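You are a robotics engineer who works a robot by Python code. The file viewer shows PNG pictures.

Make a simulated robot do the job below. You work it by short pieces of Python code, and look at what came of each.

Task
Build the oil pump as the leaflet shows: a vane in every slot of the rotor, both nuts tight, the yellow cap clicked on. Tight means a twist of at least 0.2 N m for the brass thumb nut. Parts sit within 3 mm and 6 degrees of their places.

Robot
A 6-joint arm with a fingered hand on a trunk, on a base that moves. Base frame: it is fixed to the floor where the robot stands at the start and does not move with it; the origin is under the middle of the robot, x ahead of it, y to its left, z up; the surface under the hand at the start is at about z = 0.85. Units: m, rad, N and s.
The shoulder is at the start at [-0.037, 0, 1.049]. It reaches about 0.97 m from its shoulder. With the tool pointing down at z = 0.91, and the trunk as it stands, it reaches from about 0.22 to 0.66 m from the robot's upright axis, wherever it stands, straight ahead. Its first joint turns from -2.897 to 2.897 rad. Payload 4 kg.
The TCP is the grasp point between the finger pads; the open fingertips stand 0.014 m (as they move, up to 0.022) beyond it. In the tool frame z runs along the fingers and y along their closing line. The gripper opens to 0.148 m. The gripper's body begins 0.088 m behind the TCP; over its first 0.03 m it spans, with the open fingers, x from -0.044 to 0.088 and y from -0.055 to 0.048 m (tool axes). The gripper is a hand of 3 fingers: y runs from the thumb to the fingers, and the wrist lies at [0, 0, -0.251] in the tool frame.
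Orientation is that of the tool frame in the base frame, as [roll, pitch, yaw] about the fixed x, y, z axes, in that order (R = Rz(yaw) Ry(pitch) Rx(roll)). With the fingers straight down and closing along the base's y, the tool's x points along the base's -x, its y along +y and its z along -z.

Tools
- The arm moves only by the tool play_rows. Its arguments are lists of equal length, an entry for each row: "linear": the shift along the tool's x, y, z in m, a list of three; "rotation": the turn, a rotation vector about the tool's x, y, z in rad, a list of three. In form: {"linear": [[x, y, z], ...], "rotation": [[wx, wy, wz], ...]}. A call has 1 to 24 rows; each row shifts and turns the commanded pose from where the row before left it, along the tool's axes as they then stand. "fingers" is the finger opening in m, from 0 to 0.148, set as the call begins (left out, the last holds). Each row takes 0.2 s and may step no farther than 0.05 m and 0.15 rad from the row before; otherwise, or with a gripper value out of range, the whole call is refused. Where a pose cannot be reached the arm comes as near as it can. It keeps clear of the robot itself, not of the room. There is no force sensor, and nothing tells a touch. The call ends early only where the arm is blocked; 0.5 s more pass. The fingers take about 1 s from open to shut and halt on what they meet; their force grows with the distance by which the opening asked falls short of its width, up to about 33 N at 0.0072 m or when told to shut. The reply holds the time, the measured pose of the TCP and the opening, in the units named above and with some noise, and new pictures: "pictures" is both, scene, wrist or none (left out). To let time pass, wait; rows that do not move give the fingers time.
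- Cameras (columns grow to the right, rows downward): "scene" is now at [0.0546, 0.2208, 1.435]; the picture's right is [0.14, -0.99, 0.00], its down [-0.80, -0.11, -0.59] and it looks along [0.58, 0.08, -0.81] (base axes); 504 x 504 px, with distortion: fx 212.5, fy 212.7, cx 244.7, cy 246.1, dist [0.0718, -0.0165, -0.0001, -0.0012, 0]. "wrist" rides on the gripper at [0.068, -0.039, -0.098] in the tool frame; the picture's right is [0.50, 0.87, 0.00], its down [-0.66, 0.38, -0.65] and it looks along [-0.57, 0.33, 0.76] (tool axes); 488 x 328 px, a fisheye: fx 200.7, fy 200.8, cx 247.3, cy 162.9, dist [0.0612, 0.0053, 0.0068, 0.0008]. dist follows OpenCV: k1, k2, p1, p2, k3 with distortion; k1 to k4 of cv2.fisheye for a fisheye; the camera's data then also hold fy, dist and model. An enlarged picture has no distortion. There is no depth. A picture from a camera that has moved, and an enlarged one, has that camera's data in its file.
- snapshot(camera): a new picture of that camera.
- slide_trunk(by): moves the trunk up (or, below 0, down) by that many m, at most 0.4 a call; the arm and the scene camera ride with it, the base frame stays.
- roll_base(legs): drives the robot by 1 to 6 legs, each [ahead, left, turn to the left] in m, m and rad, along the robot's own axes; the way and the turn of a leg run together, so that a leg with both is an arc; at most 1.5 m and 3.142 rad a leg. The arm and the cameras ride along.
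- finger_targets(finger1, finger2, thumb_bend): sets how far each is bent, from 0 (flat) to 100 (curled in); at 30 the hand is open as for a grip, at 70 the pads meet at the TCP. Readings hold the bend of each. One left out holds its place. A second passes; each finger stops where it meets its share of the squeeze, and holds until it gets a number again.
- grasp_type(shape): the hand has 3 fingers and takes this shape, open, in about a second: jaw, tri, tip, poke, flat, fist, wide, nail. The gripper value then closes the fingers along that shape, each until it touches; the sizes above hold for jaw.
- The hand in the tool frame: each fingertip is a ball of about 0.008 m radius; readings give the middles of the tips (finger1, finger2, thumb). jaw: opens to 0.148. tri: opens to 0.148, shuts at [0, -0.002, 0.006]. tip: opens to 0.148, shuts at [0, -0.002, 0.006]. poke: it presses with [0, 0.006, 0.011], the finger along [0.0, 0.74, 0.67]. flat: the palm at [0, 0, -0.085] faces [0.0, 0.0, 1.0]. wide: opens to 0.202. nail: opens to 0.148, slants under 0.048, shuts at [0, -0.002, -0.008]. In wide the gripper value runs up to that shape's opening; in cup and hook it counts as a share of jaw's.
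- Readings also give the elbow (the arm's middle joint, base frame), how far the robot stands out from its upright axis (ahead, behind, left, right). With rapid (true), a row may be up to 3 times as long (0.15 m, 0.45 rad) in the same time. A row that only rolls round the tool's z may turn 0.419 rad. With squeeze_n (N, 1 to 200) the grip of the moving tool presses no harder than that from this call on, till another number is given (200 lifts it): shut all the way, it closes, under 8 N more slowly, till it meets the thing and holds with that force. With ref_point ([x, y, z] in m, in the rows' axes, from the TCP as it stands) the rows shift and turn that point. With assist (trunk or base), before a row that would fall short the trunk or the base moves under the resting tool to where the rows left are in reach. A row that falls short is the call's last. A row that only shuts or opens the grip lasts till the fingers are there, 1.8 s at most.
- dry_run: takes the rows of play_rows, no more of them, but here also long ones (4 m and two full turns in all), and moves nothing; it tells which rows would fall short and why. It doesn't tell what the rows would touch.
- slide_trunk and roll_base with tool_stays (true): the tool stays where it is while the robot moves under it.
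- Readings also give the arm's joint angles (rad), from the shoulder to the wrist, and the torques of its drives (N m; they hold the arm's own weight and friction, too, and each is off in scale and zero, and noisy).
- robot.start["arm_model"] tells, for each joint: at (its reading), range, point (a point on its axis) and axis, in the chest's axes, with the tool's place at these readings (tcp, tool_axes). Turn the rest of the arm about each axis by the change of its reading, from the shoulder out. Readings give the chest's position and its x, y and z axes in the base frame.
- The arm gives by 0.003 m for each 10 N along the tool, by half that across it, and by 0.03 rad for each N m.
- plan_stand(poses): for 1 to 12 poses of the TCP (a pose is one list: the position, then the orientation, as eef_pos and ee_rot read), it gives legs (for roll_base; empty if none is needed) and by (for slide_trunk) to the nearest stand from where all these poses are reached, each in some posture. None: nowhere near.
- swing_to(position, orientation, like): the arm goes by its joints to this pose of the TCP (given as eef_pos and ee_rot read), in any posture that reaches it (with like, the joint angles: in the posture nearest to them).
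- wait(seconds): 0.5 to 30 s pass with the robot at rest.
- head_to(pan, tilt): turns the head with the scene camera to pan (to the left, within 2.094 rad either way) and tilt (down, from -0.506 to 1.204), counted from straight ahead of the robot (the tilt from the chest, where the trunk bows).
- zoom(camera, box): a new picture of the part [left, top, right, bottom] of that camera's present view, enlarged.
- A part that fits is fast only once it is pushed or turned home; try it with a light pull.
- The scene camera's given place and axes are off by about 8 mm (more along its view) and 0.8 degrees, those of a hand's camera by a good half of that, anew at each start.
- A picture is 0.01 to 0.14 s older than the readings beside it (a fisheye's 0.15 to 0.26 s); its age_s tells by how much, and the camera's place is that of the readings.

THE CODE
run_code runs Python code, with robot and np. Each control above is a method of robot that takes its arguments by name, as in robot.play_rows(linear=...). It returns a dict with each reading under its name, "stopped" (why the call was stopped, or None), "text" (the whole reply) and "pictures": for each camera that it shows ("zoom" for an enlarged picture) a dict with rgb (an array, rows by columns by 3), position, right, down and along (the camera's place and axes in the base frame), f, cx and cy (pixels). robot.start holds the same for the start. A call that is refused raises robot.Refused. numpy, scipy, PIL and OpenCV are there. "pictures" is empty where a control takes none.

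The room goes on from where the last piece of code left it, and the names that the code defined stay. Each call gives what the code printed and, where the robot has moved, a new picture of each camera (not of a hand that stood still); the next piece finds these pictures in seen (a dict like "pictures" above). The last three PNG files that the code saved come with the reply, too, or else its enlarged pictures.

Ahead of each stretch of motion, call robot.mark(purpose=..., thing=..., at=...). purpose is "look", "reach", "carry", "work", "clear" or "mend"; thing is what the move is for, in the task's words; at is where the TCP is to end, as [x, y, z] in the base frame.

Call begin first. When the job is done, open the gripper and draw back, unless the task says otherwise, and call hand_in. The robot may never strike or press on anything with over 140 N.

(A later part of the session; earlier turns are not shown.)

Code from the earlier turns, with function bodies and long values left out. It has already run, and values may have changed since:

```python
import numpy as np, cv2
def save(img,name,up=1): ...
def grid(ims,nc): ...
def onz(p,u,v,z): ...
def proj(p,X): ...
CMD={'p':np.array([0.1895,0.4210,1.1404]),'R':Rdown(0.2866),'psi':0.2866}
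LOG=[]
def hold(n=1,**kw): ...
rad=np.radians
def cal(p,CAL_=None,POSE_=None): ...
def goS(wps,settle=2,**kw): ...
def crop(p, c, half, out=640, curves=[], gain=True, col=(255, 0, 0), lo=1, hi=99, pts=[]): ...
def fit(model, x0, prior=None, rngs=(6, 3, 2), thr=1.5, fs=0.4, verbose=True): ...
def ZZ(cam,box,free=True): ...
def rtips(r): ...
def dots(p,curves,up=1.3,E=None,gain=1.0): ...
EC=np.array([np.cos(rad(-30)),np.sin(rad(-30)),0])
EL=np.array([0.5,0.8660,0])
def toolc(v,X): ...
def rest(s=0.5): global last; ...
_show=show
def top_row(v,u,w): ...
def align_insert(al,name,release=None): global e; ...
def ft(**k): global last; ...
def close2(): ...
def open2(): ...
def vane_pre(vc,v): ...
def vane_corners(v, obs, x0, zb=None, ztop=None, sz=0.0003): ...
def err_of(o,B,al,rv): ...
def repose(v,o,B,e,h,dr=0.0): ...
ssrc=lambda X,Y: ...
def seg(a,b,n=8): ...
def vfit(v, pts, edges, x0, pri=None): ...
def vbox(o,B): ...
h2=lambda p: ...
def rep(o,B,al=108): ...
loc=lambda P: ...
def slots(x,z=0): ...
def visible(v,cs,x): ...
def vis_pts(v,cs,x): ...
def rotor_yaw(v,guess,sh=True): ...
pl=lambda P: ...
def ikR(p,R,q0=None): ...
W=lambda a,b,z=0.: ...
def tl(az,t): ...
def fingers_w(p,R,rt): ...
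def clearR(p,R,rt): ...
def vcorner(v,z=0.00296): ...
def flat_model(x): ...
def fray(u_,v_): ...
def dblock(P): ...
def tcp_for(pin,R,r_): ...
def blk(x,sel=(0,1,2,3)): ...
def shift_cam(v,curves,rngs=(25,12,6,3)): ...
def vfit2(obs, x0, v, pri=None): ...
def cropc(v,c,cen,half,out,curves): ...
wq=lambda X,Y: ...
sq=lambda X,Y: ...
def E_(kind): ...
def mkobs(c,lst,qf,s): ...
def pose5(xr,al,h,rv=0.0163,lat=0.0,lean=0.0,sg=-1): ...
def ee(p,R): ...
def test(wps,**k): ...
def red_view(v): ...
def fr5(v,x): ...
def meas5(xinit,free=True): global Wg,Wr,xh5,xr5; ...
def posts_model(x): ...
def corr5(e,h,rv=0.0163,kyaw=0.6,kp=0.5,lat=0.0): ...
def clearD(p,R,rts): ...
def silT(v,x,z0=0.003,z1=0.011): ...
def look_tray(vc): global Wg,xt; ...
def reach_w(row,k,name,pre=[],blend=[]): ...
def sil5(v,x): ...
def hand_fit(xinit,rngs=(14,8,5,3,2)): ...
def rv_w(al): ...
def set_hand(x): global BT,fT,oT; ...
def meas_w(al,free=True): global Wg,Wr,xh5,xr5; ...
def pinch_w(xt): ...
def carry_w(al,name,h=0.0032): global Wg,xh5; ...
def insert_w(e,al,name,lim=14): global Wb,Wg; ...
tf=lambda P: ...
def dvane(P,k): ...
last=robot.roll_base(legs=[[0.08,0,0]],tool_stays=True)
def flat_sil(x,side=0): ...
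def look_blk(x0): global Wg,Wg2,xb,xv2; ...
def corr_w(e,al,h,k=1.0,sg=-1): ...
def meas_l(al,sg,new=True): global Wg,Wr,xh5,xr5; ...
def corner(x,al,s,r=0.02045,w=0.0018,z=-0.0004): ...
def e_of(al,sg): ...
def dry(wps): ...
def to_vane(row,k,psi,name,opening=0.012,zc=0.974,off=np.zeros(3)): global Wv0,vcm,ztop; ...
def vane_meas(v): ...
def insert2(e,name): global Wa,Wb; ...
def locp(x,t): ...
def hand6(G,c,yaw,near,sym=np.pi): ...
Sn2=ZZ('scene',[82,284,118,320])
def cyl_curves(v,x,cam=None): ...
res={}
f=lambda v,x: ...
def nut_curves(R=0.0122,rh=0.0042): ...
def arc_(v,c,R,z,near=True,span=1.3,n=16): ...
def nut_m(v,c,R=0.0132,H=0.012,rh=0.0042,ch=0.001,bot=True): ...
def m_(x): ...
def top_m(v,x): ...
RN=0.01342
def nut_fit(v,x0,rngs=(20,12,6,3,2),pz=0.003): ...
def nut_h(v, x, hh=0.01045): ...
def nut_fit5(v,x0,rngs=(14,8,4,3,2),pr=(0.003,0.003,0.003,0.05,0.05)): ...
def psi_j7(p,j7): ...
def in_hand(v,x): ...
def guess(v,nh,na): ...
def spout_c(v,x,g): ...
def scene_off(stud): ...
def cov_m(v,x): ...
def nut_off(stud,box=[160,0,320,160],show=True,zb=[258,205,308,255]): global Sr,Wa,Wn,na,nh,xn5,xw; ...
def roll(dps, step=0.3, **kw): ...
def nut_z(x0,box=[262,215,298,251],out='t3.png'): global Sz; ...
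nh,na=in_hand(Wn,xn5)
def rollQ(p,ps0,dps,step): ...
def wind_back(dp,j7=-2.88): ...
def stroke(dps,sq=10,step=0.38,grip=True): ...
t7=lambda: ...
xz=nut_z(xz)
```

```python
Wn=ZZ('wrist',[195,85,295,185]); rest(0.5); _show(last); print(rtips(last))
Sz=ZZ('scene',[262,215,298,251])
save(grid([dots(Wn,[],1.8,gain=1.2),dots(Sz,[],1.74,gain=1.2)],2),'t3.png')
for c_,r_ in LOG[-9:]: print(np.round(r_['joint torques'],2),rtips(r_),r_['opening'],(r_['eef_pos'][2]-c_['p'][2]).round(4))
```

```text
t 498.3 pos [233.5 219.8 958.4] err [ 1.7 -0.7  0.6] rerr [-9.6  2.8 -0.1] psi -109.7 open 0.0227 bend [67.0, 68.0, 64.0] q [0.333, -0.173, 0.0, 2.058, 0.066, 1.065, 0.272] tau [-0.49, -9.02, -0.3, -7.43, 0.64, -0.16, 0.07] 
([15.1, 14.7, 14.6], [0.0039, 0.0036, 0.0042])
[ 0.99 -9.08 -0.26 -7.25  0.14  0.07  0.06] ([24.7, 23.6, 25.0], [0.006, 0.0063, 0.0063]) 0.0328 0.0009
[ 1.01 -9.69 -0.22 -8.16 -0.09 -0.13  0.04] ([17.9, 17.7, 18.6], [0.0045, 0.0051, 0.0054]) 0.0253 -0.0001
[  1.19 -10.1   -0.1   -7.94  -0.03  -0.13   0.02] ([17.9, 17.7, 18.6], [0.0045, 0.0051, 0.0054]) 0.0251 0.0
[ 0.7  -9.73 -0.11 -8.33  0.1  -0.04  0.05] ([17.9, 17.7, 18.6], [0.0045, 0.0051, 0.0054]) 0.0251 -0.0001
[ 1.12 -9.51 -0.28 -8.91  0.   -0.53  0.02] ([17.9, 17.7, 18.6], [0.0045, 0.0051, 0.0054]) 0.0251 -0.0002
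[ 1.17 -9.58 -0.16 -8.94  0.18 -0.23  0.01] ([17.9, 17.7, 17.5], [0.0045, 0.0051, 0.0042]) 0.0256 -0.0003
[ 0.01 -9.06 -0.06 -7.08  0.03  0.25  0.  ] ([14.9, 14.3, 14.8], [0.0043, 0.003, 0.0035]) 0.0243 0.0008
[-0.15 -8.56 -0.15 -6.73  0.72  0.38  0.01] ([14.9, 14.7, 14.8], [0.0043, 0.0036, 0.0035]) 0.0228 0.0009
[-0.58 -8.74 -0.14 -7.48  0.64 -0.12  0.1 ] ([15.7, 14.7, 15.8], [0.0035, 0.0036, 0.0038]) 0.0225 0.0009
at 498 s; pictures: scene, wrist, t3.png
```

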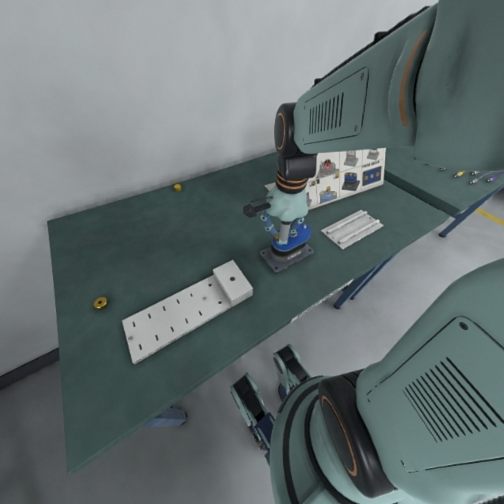

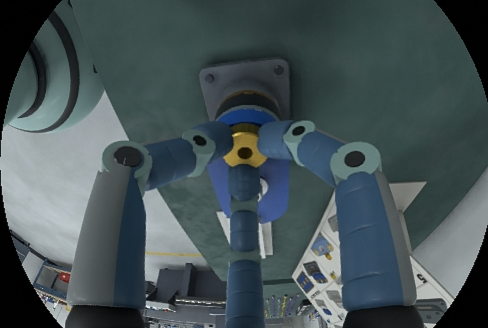

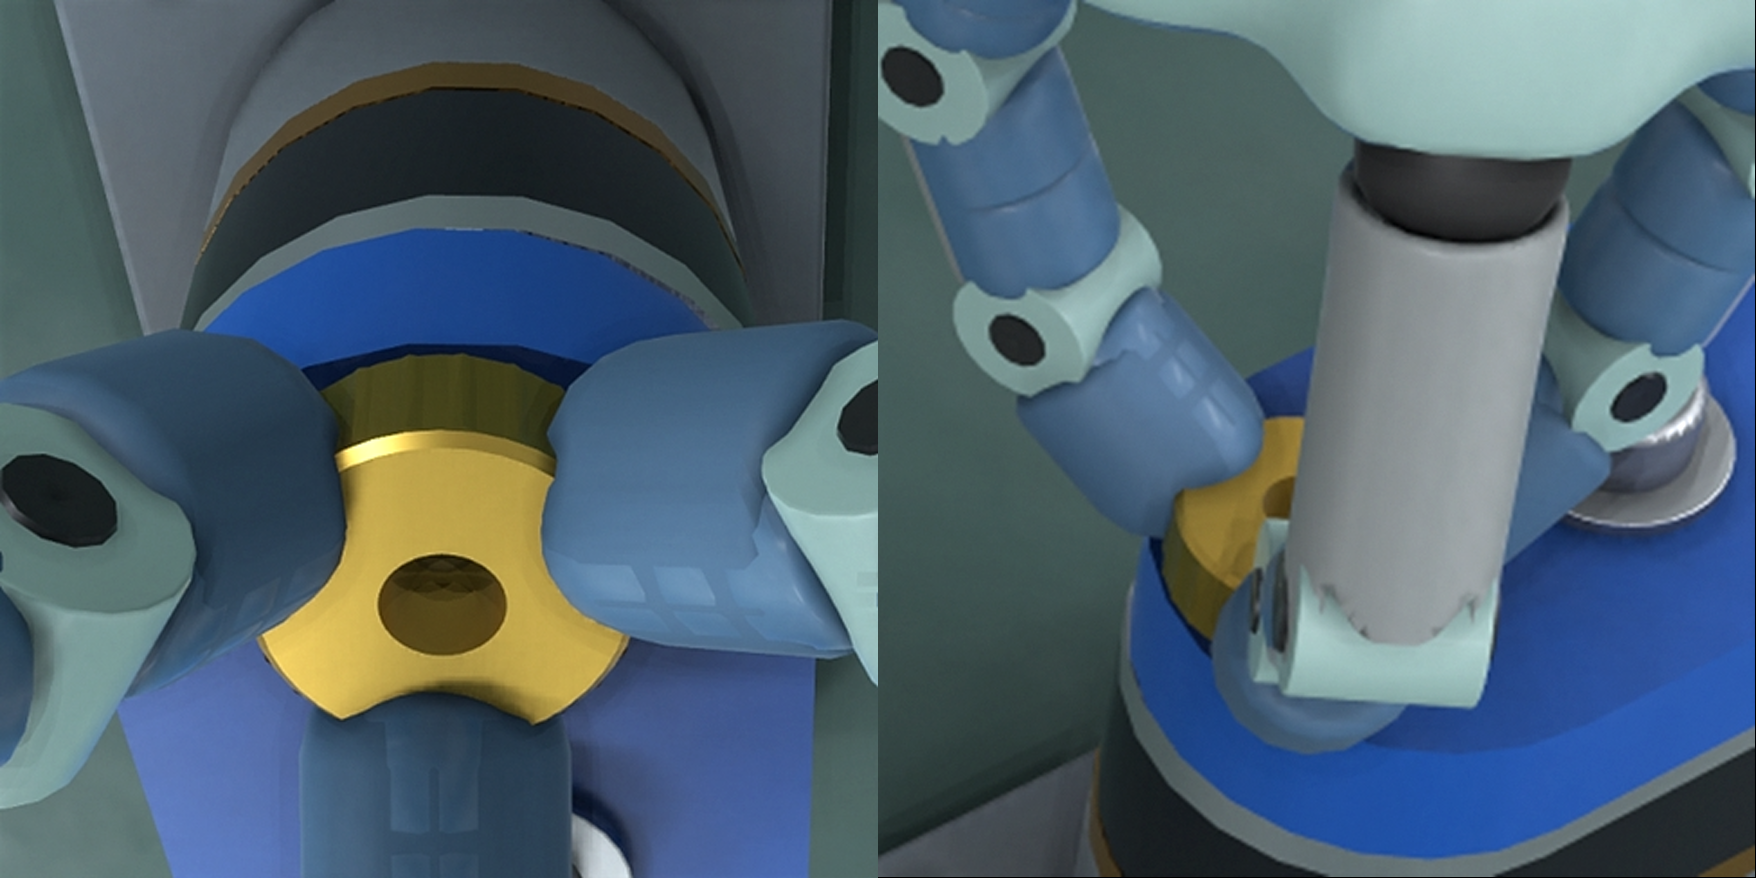

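```python
for i in range(4):
    roll(-0.2,0.2); print('tau7',t7(),'j7',last['joint angles'][6],rtips(last))
    if t7()>0.3: break
_show(last)
Wn2=ZZ('wrist',[195,85,295,185])
save(grid([dots(Wn,[],1.8,gain=1.2),dots(Wn2,[],1.8,gain=1.2)],2),'t3.png')
```

```text
tau7 0.06 j7 0.475 ([16.3, 14.7, 14.6], [0.0041, 0.0036, 0.0042])
tau7 0.13 j7 0.672 ([16.3, 14.7, 14.6], [0.0041, 0.0036, 0.0042])
tau7 0.19 j7 0.873 ([16.3, 14.7, 14.6], [0.0041, 0.0036, 0.0042])
tau7 0.17 j7 1.059 ([16.3, 13.9, 14.6], [0.0041, 0.0038, 0.0042])
t 501.3 pos [232.3 219.1 958.3] err [ 0.5 -1.4  0.5] rerr [-1.   0.7  1.9] psi -155.5 open 0.0229 bend [67.0, 68.0, 64.0] q [0.339, -0.176, 0.0, 2.061, 0.075, 1.061, 1.059] tau [0.16, -9.28, -0.22, -9.63, 0.95, -0.99, 0.17]
at 501 s; pictures: scene, wrist, t3.png
```

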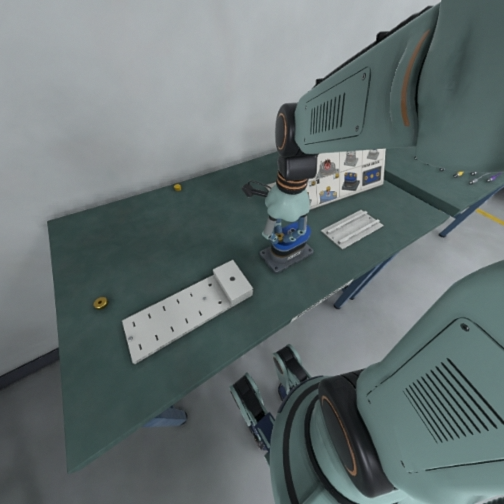

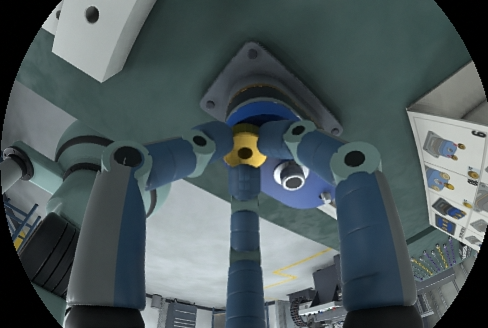

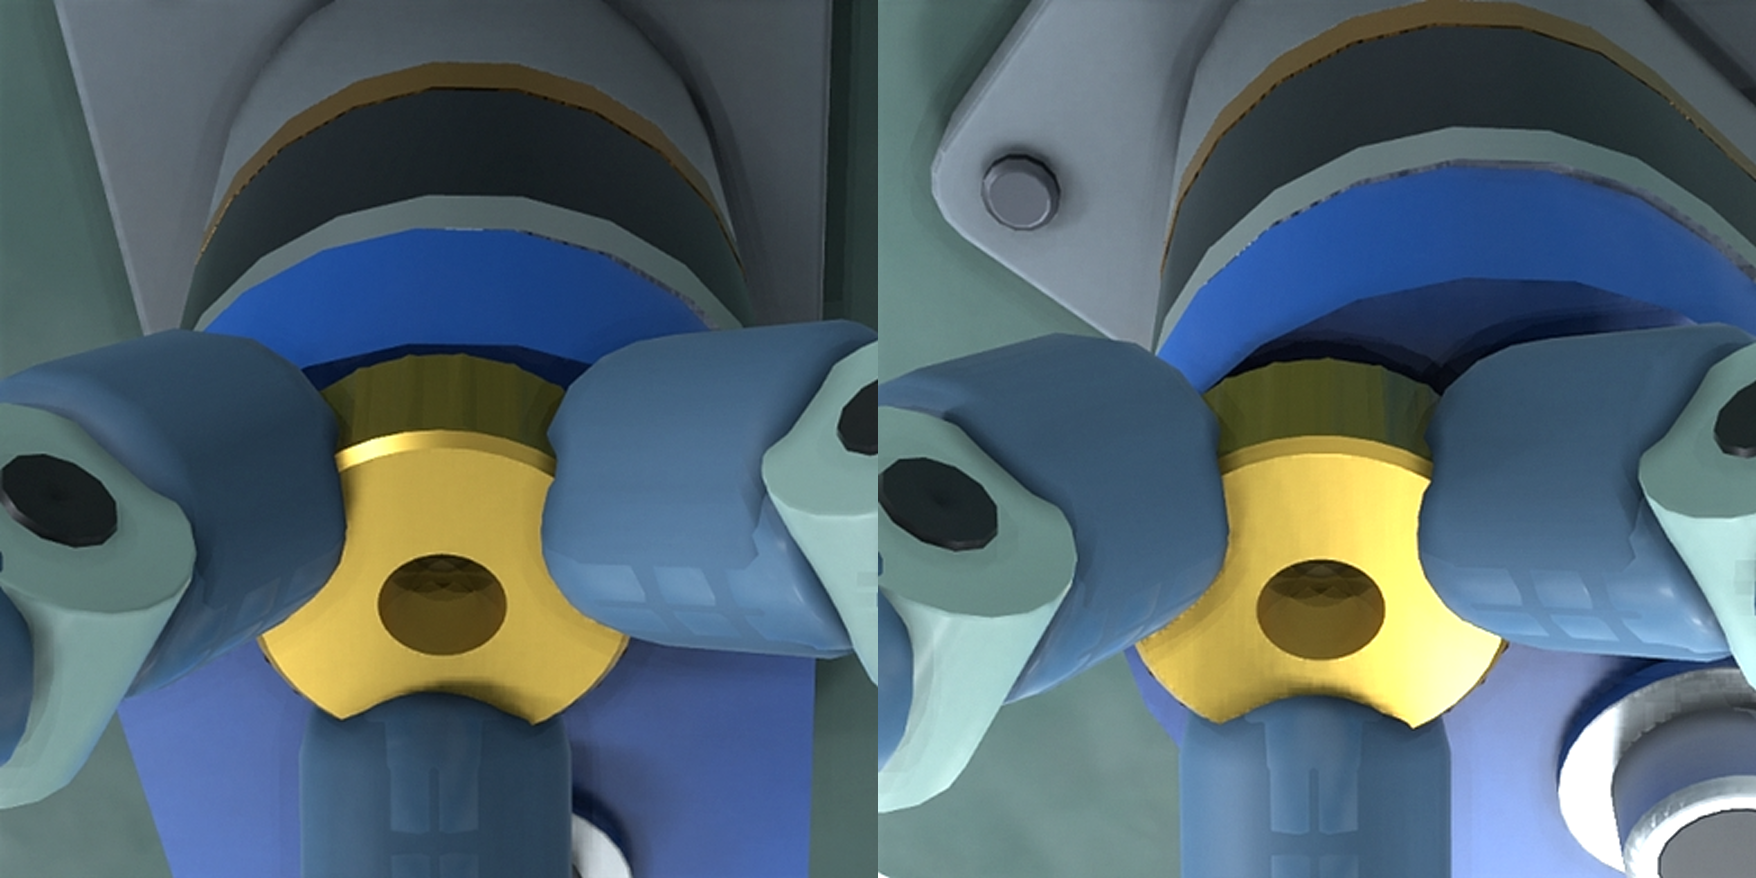

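```python
Ws=[Wn2]
for i in range(6):
    roll(-0.25,0.25); print('tau7',t7(),'j7',last['joint angles'][6],rtips(last),np.round(last['joint torques'],1))
    if t7()>0.42: break
rest(0.5); _show(last)
Wn3=ZZ('wrist',[195,85,295,185])
save(grid([dots(Wn2,[],1.8,gain=1.2),dots(Wn3,[],1.8,gain=1.2)],2),'t3.png')
```

```text
tau7 0.26 j7 1.311 ([15.8, 14.9, 14.6], [0.0037, 0.0038, 0.0042]) [ 0.1 -8.3 -0.3 -8.8  0.9 -0.8  0.3]
tau7 0.27 j7 1.559 ([15.1, 14.4, 16.3], [0.0042, 0.0034, 0.0042]) [ 0.9 -8.5 -0.3 -7.1  0.4  0.1  0.3]
tau7 0.11 j7 1.82 ([16.3, 15.0, 14.7], [-0.0011, -0.0017, 0.0041]) [ 2.5 -6.9 -0.2 -8.7 -0.7 -2.1  0.1]
tau7 -0.03 j7 2.08 ([16.7, 15.1, 15.7], [0.0004, 0.0004, 0.0048]) [ 3.3 -4.3 -0.3 -5.7 -1.4 -1.7 -0. ]
tau7 -0.01 j7 2.321 ([19.5, 19.0, 18.5], [0.0062, 0.0071, 0.0076]) [ 1.2 -7.3 -0.3 -6.8 -0.1 -0.6 -0. ]
tau7 0.05 j7 2.573 ([19.3, 19.7, 18.5], [0.0055, 0.0072, 0.0076]) [ 0.5 -7.4 -0.2 -6.8  0.1 -0.2  0. ]
t 507.2 pos [232.1 221.1 958.6] err [0.3 0.6 0.8] rerr [-10.6   0.6   2.9] psi -241.5 open 0.0191 bend [64.0, 64.0, 65.0] q [0.333, -0.178, 0.0, 2.061, 0.066, 1.061, 2.571] tau [0.48, -7.84, -0.15, -6.44, 0.14, -0.19, -0.02]
at 507 s; pictures: scene, wrist, t3.png
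```

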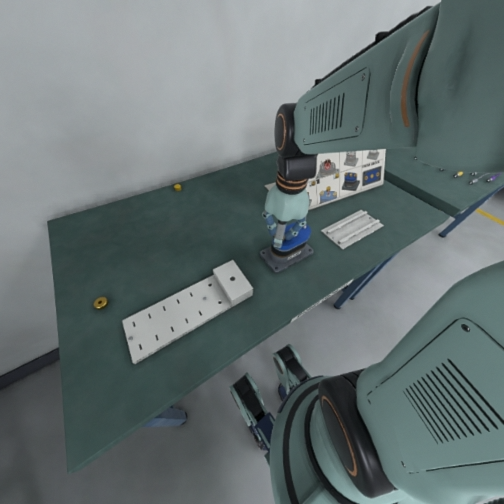

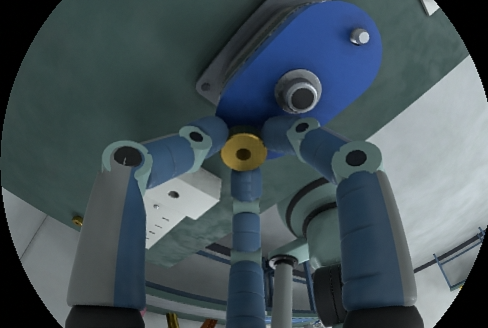

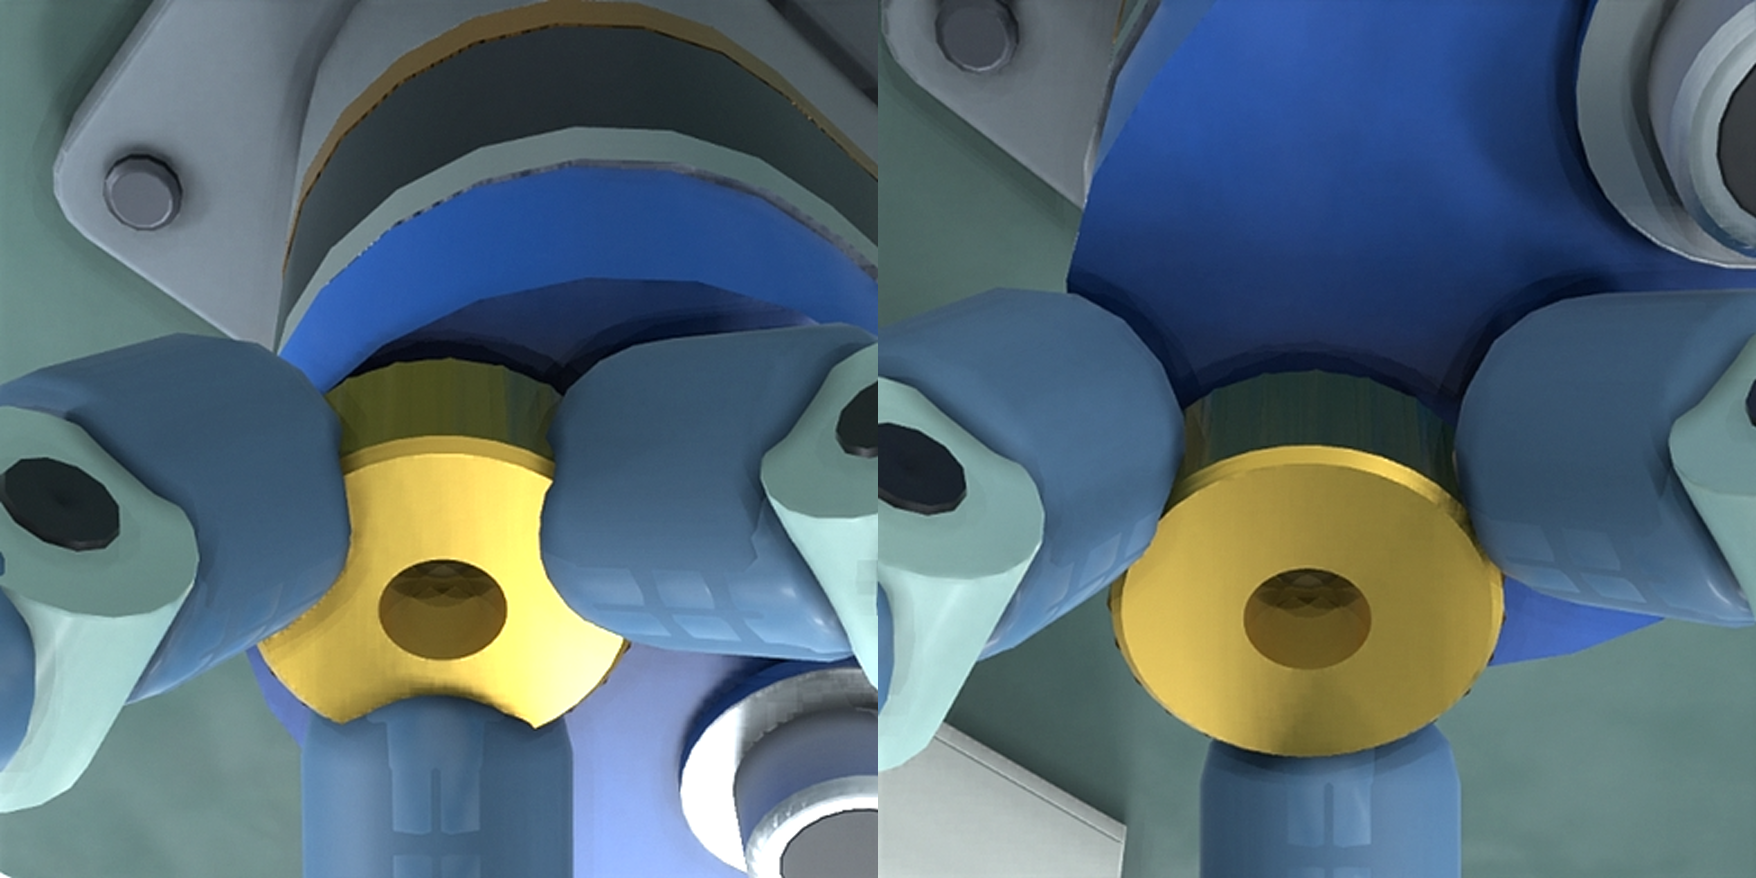

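```python
xn5=nut_fit5(Wn3,guess(Wn3,nh+[0,0,0.001],na)) if False else None
Wn=ZZ('wrist',[200,90,290,180],free=False); xn5=nut_fit5(Wn,guess(Wn,nh+[0,0,0.001],na)); print(toolc(Wn,xn5[:3]).round(2),CMD['p'])
xz=nut_z(xz,out=None)
wind_back(np.array([0.0,0.0,-0.0016]),j7=-1.5); rest(0.5); _show(last); print(rtips(last))
Wn=ZZ('wrist',[200,90,290,180]); xn5=nut_fit5(Wn,guess(Wn,nh,na)); print(toolc(Wn,xn5[:3]).round(2))
Sz=ZZ('scene',[262,215,298,251])
save(grid([dots(Wn,nut_h(Wn,xn5),1.8,gain=1.2),dots(Sz,[],1.74,gain=1.2)],2),'t3.png')
```

```text
n 54 inl 0.96 med 0.12 x [232.17 220.86 957.06   6.25   4.98] sd [0.06 0.04 0.1  3.48 2.91]
[-0.29 -0.26  1.31] [0.2318 0.2205 0.9578]
nut top z 956.97
t 511.4 pos [232.6 219.3 957.7] err [ 0.8 -1.2  1.5] rerr [-8.2 -3.8 -6.1] psi -8.2 open 0.0334 bend [61.0, 61.0, 61.0] q [0.335, -0.176, 0.0, 2.066, 0.068, 1.049, -1.497] tau [0.62, -8.33, -0.25, -6.48, 0.06, 0.07, 0.05] 
([25.0, 23.9, 24.2], [0.0063, 0.006, 0.0063])
n 58 inl 0.97 med 0.14 x [231.94 221.16 957.51   7.92  -4.9 ] sd [0.06 0.03 0.09 3.01 2.52]
[-0.02  1.36 -0.49]
at 511 s; pictures: scene, wrist, t3.png
```

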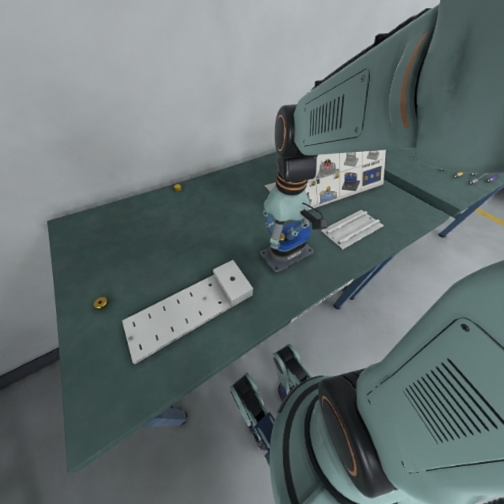

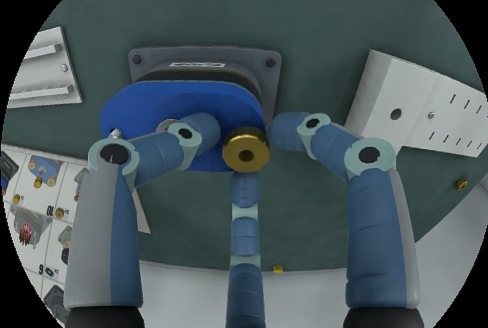

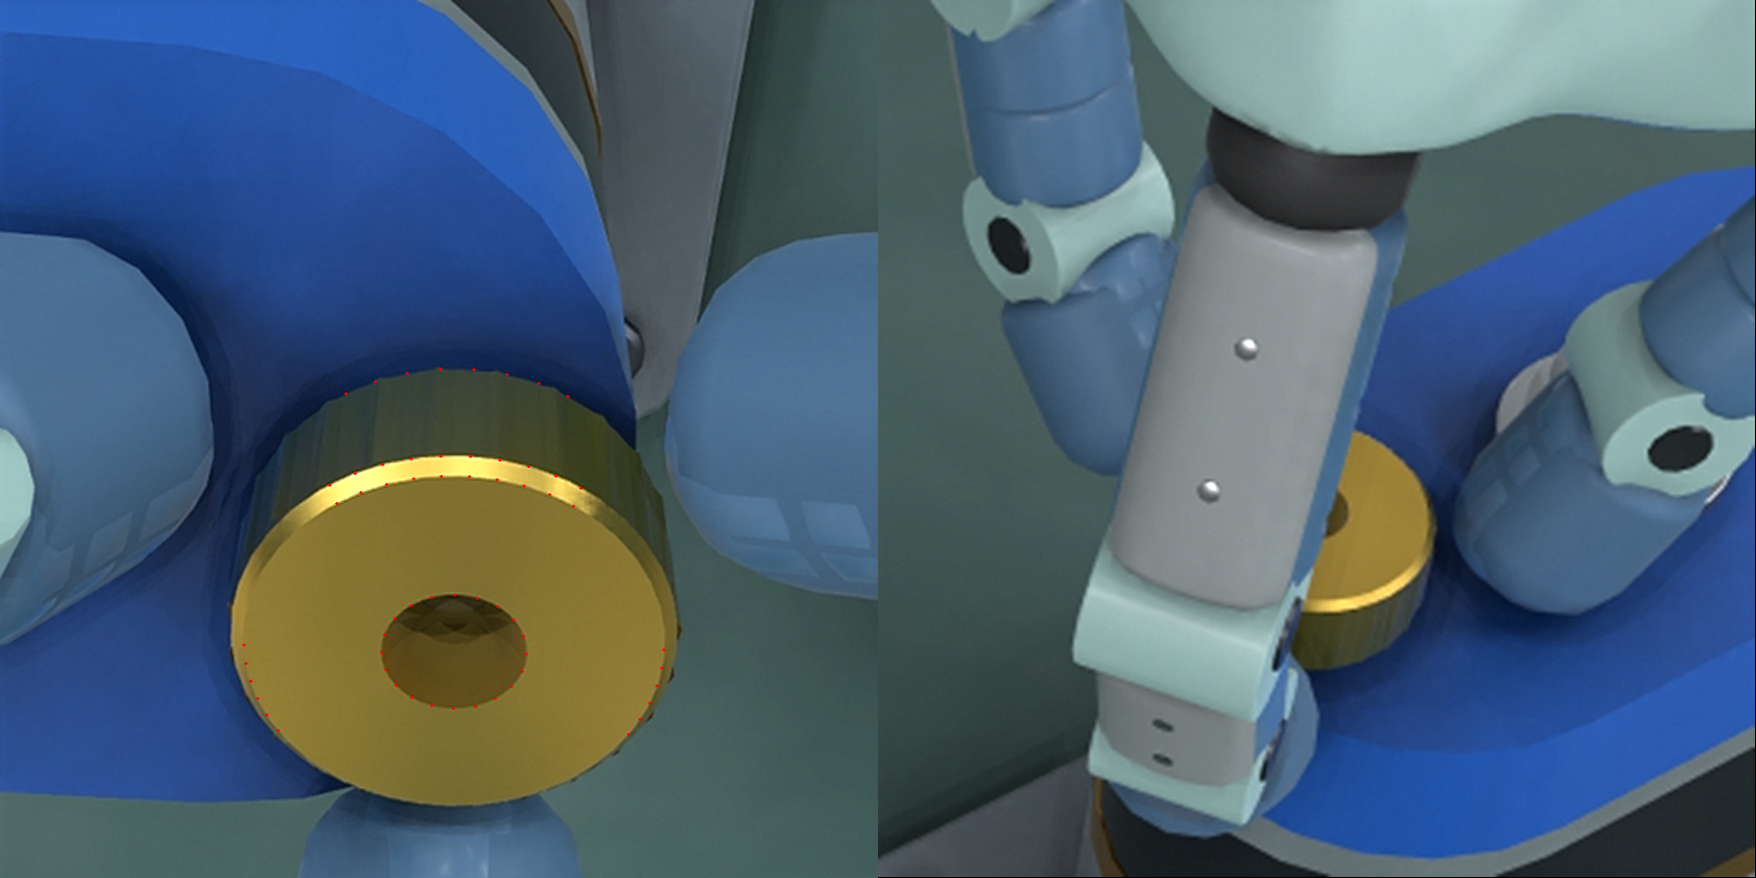

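```python
hold(2,fingers=0.018,squeeze_n=33); print(rtips(last),t7(),np.round(last['joint torques'],1))
Ws=[ZZ('wrist',[220,108,270,158])]
for i in range(3):
    roll(-0.15,0.15); print('tau7',t7(),'j7',last['joint angles'][6],'cmd psi',np.degrees(CMD['psi']).round(1),rtips(last),np.round(last['joint torques'],1))
    Ws.append(ZZ('wrist',[220,108,270,158]))
    if t7()>0.38 or min(rtips(last)[1])<0.002: break
save(np.vstack([crop(w,(244,230),200,800)[0][180:520] for w in Ws]),'t3.png')
```

```text
([17.2, 16.3, 15.7], [0.0041, 0.005, 0.0052]) 0.02 [ 0.7 -9.1 -0.2 -7.   0.1  0.2  0. ]
tau7 0.08 j7 -1.349 cmd psi -16.8 ([17.2, 16.5, 15.7], [0.0049, 0.0047, 0.0052]) [ 0.3 -8.3 -0.3 -5.9  0.4  0.7  0.1]
tau7 0.17 j7 -1.208 cmd psi -25.4 ([18.6, 15.9, 15.7], [0.0052, 0.0051, 0.0052]) [ 0.2 -8.9 -0.2 -6.6  0.3  0.2  0.2]
tau7 0.27 j7 -1.059 cmd psi -34.0 ([18.6, 17.8, 15.7], [0.0052, 0.0053, 0.0052]) [-0.4 -8.4 -0.2 -6.3  1.   0.4  0.3]
at 515 s; pictures: scene, wrist, t3.png
```

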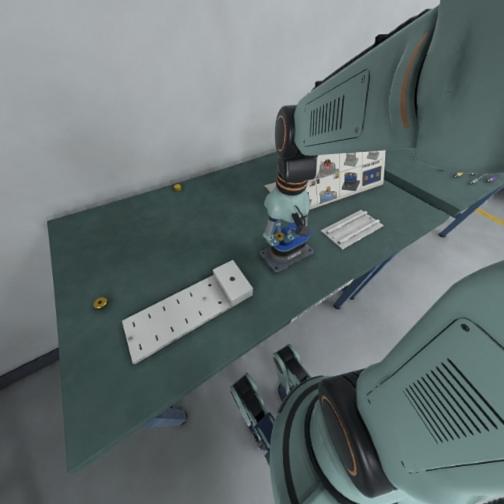

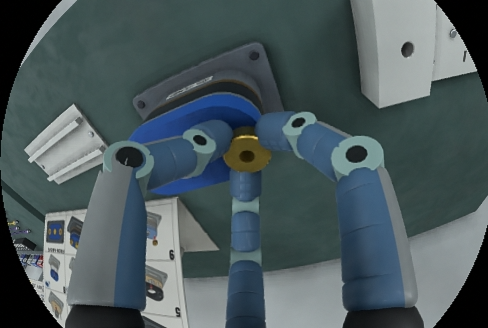

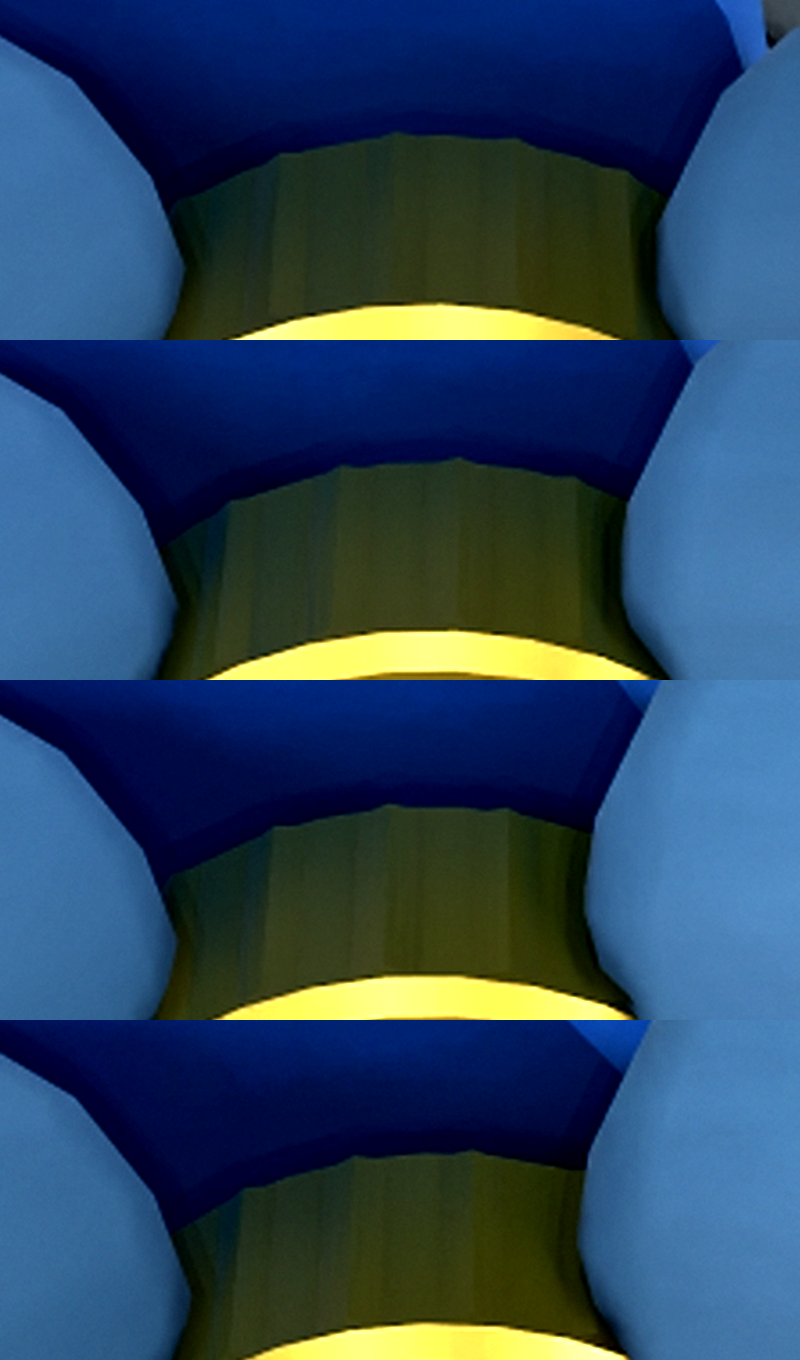

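```python
Ws=Ws[-1:]
for i in range(4):
    roll(-0.15,0.15); print('tau7',t7(),'j7',last['joint angles'][6],'cmd psi',np.degrees(CMD['psi']).round(1),rtips(last),np.round(last['joint torques'],1))
    Ws.append(ZZ('wrist',[220,108,270,158]))
    if t7()>0.38 or min(rtips(last)[1])<0.002: break
save(np.vstack([crop(w,(244,230),200,800)[0][180:520] for w in Ws]),'t3.png')
```

```text
tau7 0.41 j7 -0.908 cmd psi -42.6 ([17.0, 17.6, 15.7], [0.0045, 0.0045, 0.0052]) [-0.4 -8.6 -0.4 -7.1  0.9 -0.1  0.4]
at 516 s; pictures: scene, wrist, t3.png
```

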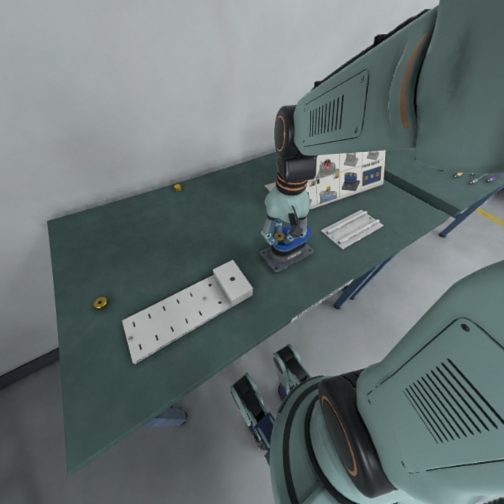

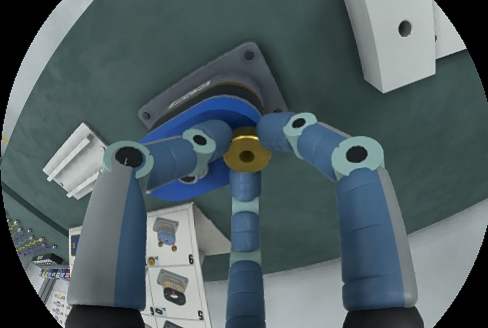

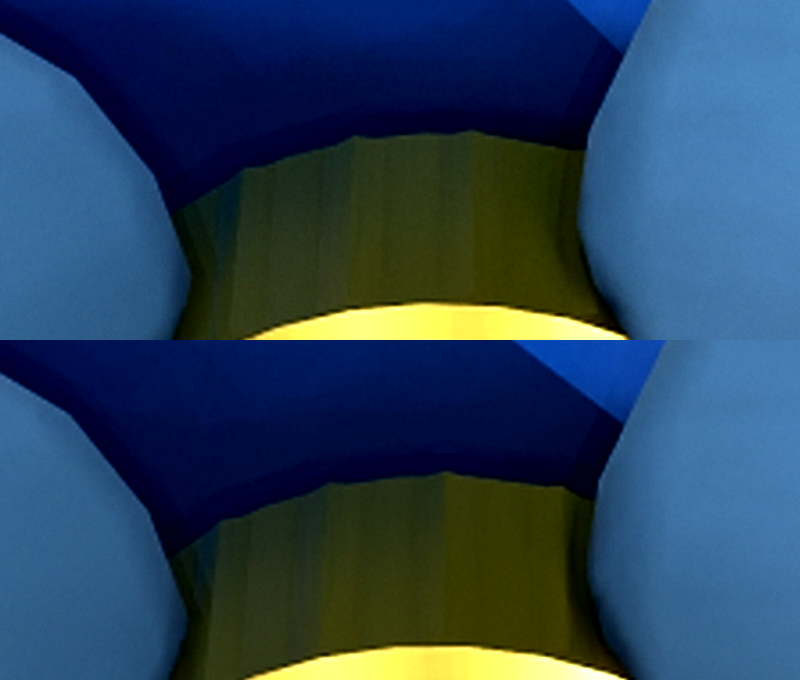

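```python
for i in range(2): rest(0.5); print(t7(),rtips(last))
z0=[r_['joint torques'][6] for c_,r_ in LOG[:150]]; print(np.mean(z0),np.std(z0))
```

```text
0.37 ([17.6, 16.5, 15.7], [0.0044, 0.0045, 0.0052])
0.01 ([16.0, 15.1, 14.5], [-0.0065, 0.0021, 0.0052])
0.011666666666666667 0.03610016928245936
at 517 s; pictures: scene, wrist
```

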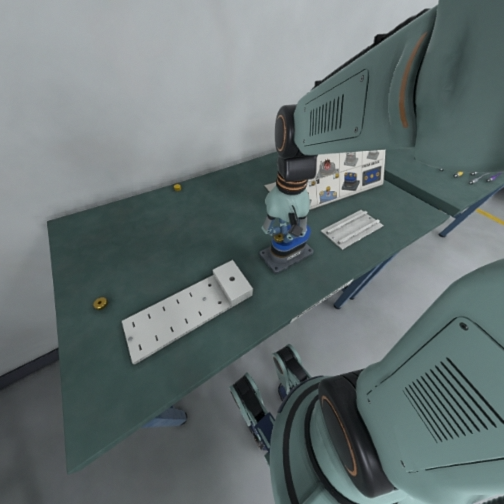

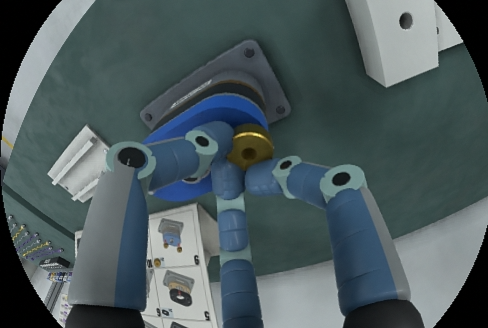

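```python
p0=CMD['p'].copy()
robot.mark(purpose='clear',thing='first brass thumb nut',at=[p0[0],p0[1],0.985])
hold(2,fingers=0.036,squeeze_n=33); _show(last); print(rtips(last),last['fingertips'])
x,E=fit(lambda x:[(Sn2,c,0) for c in top_m(Sn2,np.r_[x[:2],0.8664,x[2]])],np.r_[onz(cal(Sn2),*proj(cal(Sn2),np.r_[res['n2'][:2],0.8624])[0],0.8664)[:2],0.0134],prior=[0.004,0.004,0.002],rngs=(8,5,3,2),thr=1.5); n2=np.r_[x[:2],0.8664]
xz=nut_z(xz)
```

```text
t 519.5 pos [231.2 219.2 956.8] err [-0.6 -1.3  0.6] rerr [-8.7 -4.2 -2.1] psi -42.6 open 0.0351 bend [60.0, 60.0, 61.0] q [0.335, -0.176, 0.0, 2.065, 0.068, 1.054, -0.899] tau [0.48, -7.86, -0.13, -6.11, 0.2, 0.21, -0.01] 
([27.1, 26.1, 26.1], [0.0059, 0.0061, 0.0067]) [[0.0234, 0.0136, 0.0059], [-0.0223, 0.0135, 0.0061], [0.0003, -0.0261, 0.0067]]
n 68 inl 0.94 med 0.22 x [211.99 672.56  13.42] sd [0.02 0.02 0.01]
nut top z 957.14
at 519 s; pictures: scene, wrist, t3.png
```

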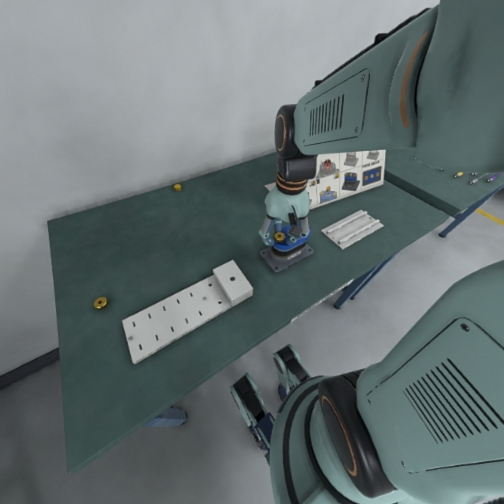

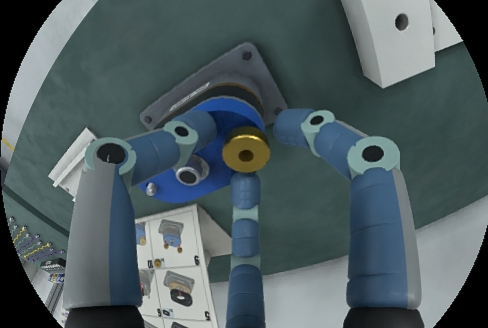

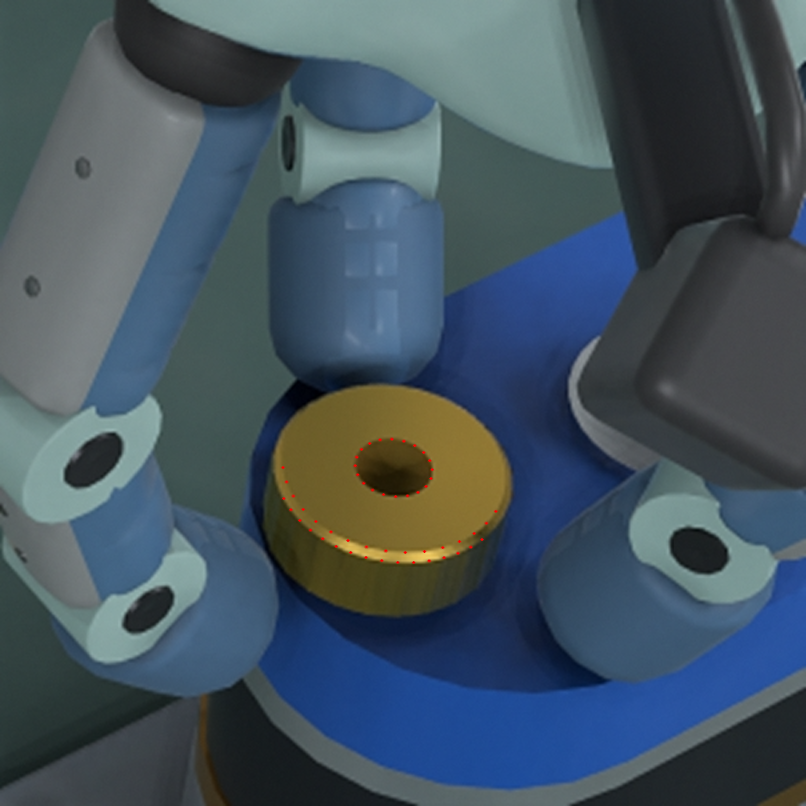

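```python
Wk=ZZ('wrist',[220,108,270,158])
save(np.vstack([crop(w,(244,230),200,800)[0][180:560] for w in (Ws[-1],Wk)]),'t4.png')
psN2=rad(5); gp=n2-[0.0008,-0.0008,0]
r=dry([(np.r_[p0[:2],0.995],CMD['psi']),(np.r_[gp[:2],0.975],psN2),(np.r_[gp[:2],0.867],psN2)])
```

```text
every row is in reach
fingertips at the last pose, as now bent (base frame): [[0.19, 0.683, 0.858], [0.236, 0.687, 0.858], [0.216, 0.646, 0.858]]
at 519 s; pictures: scene, wrist, t4.png
```

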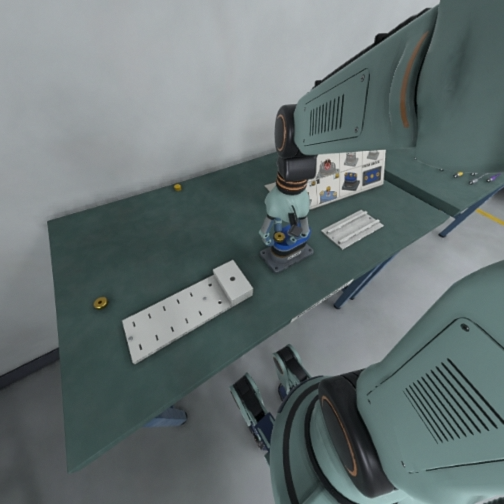

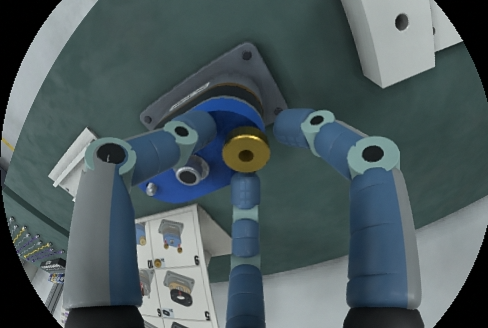

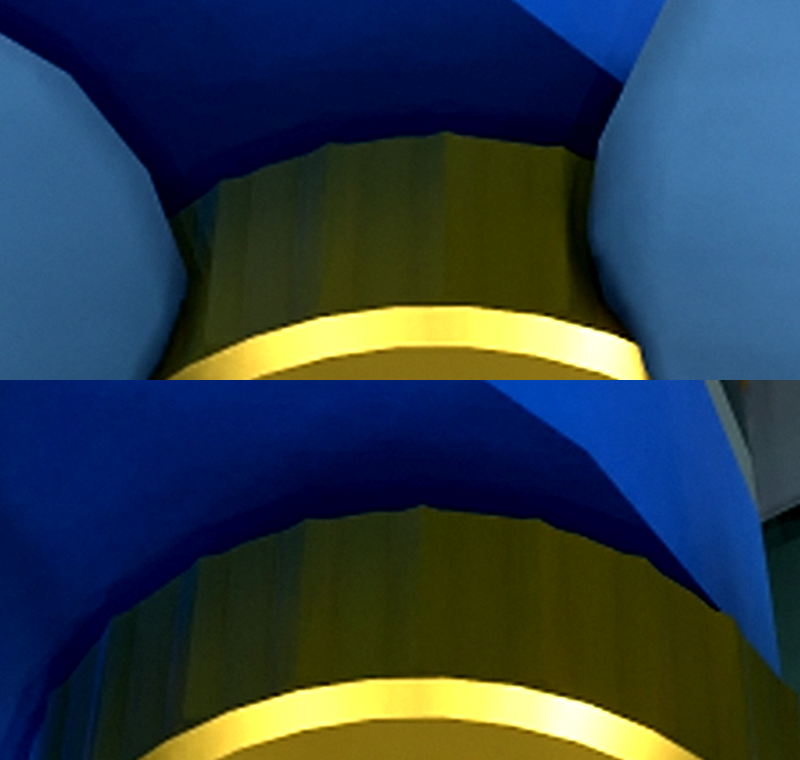

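```python
goS([(np.r_[p0[:2],0.978],CMD['psi'])],settle=0,vstart=0.006,vend=0.018,v=0.03)
robot.mark(purpose='reach',thing='second brass thumb nut',at=[gp[0],gp[1],0.867])
r=goS([(np.r_[p0[:2],0.997],CMD['psi']),(np.r_[gp[:2],0.975],psN2),(np.r_[gp[:2],0.885],psN2)],blend=[0.018,0.07],vstart=0.018,settle=0,fingers=0.040,squeeze_n=33); rest(0.6); _show(last); print(rtips(last))
Wn=ZZ('wrist',[195,80,295,180]); xn=nut_fit(Wn,n2,(30,20,12,6,3,2)); print(toolc(Wn,xn))
save(crop(Wn,(244,244),200,900,curves=top_m(Wn,np.r_[xn,RN]))[0],'t3.png')
```

```text
t 524.3 pos [212.9 672.7 881.5] err [ 1.7 -0.7 -3.5] rerr [-5.2 -4.5 -1.7] psi 5.0 open 0.0388 bend [59.0, 59.0, 60.0] q [-0.681, 0.443, 0.0, 1.438, -0.154, 1.103, -0.63] tau [-2.1, -18.53, -0.38, -6.92, 0.09, 0.08, 0.01] 
([27.6, 27.4, 28.0], [0.0063, 0.0056, 0.0057])
n 52 inl 1.0 med 0.06 x [210.75 673.05 866.4 ] sd [0.06 0.04 0.14]
[ 1.4205  0.961  16.3328]
at 524 s; pictures: scene, wrist, t3.png
```

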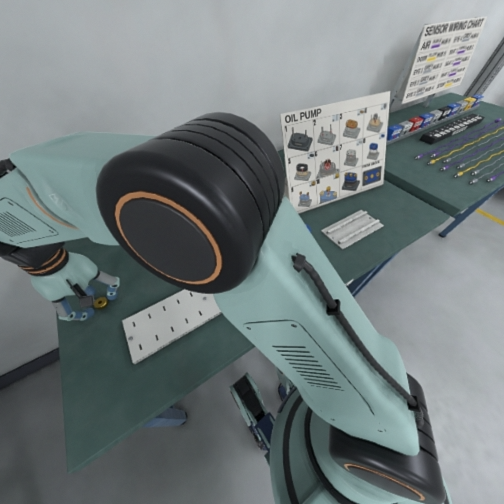

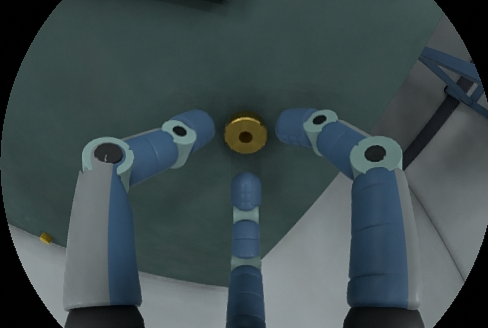

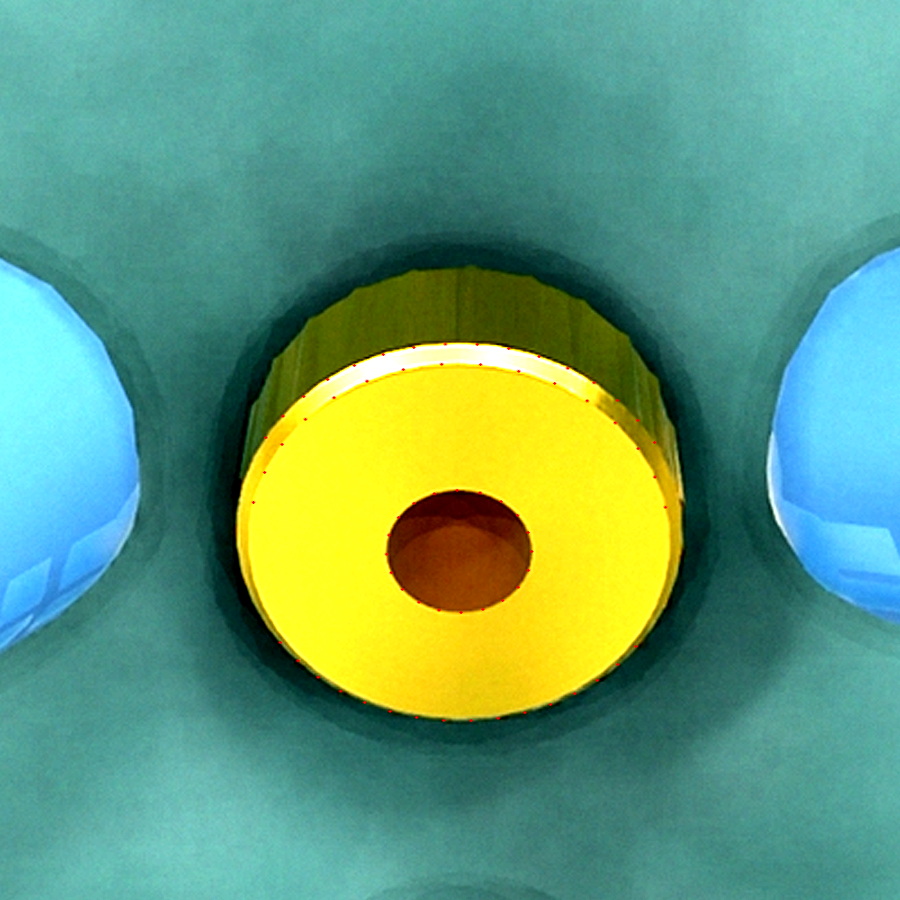

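```python
Wcap3=ZZ('wrist',[26,218,66,258])
q=toolc(Wn,xn); gp=CMD['p']+CMD['R']@(((q[0]+0.5)*EC+(q[1]-0.6)*EL+[0,0,q[2]-0.4])*1e-3)
r=goS([(np.r_[gp[:2],gp[2]+0.010],psN2),(gp,psN2)],v=0.006,vstart=0.004,vend=0.003,settle=0,blend=0.003); _show(r)
r=hold(2,fingers=0.019,squeeze_n=15); rest(0.5); _show(last); print(rtips(last))
Wn=ZZ('wrist',[200,90,290,180]); xn5=nut_fit5(Wn,guess(Wn,(-0.6*EC+0.6*EL+[0,0,0.4])*1e-3,np.array([0,0,-1.]))); nh,na=in_hand(Wn,xn5); print(toolc(Wn,xn5[:3]))
save(crop(Wn,(244,290),200,900,curves=nut_h(Wn,xn5))[0],'t3.png')
```

```text
t 525.2 pos [211.1 671.2 866.5] err [ 1.7 -1.4 -2.6] rerr [-5.2 -4.5 -1.7] psi 5.0 open 0.0388 bend [59.0, 59.0, 60.0] q [-0.677, 0.456, 0.0, 1.468, -0.157, 1.063, -0.627] tau [-1.83, -18.6, -0.24, -6.68, 0.11, 0.03, -0.02] 
t 526.9 pos [211.1 671.2 866.4] err [ 1.7 -1.4 -2.7] rerr [-5.2 -4.5 -1.7] psi 5.0 open 0.0242 bend [65.0, 65.0, 63.0] q [-0.677, 0.456, 0.0, 1.468, -0.157, 1.063, -0.627] tau [-2.12, -18.7, -0.23, -7.07, 0.1, 0.05, 0.01] 
([17.6, 17.6, 19.7], [0.0056, 0.0063, 0.0048])
n 60 inl 0.92 med 0.11 x [210.84 671.88 867.76  -2.9   -4.15] sd [0.05 0.04 0.08 2.63 2.56]
[-0.107   0.0067 -0.4651]
at 527 s; pictures: scene, wrist, t3.png
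```

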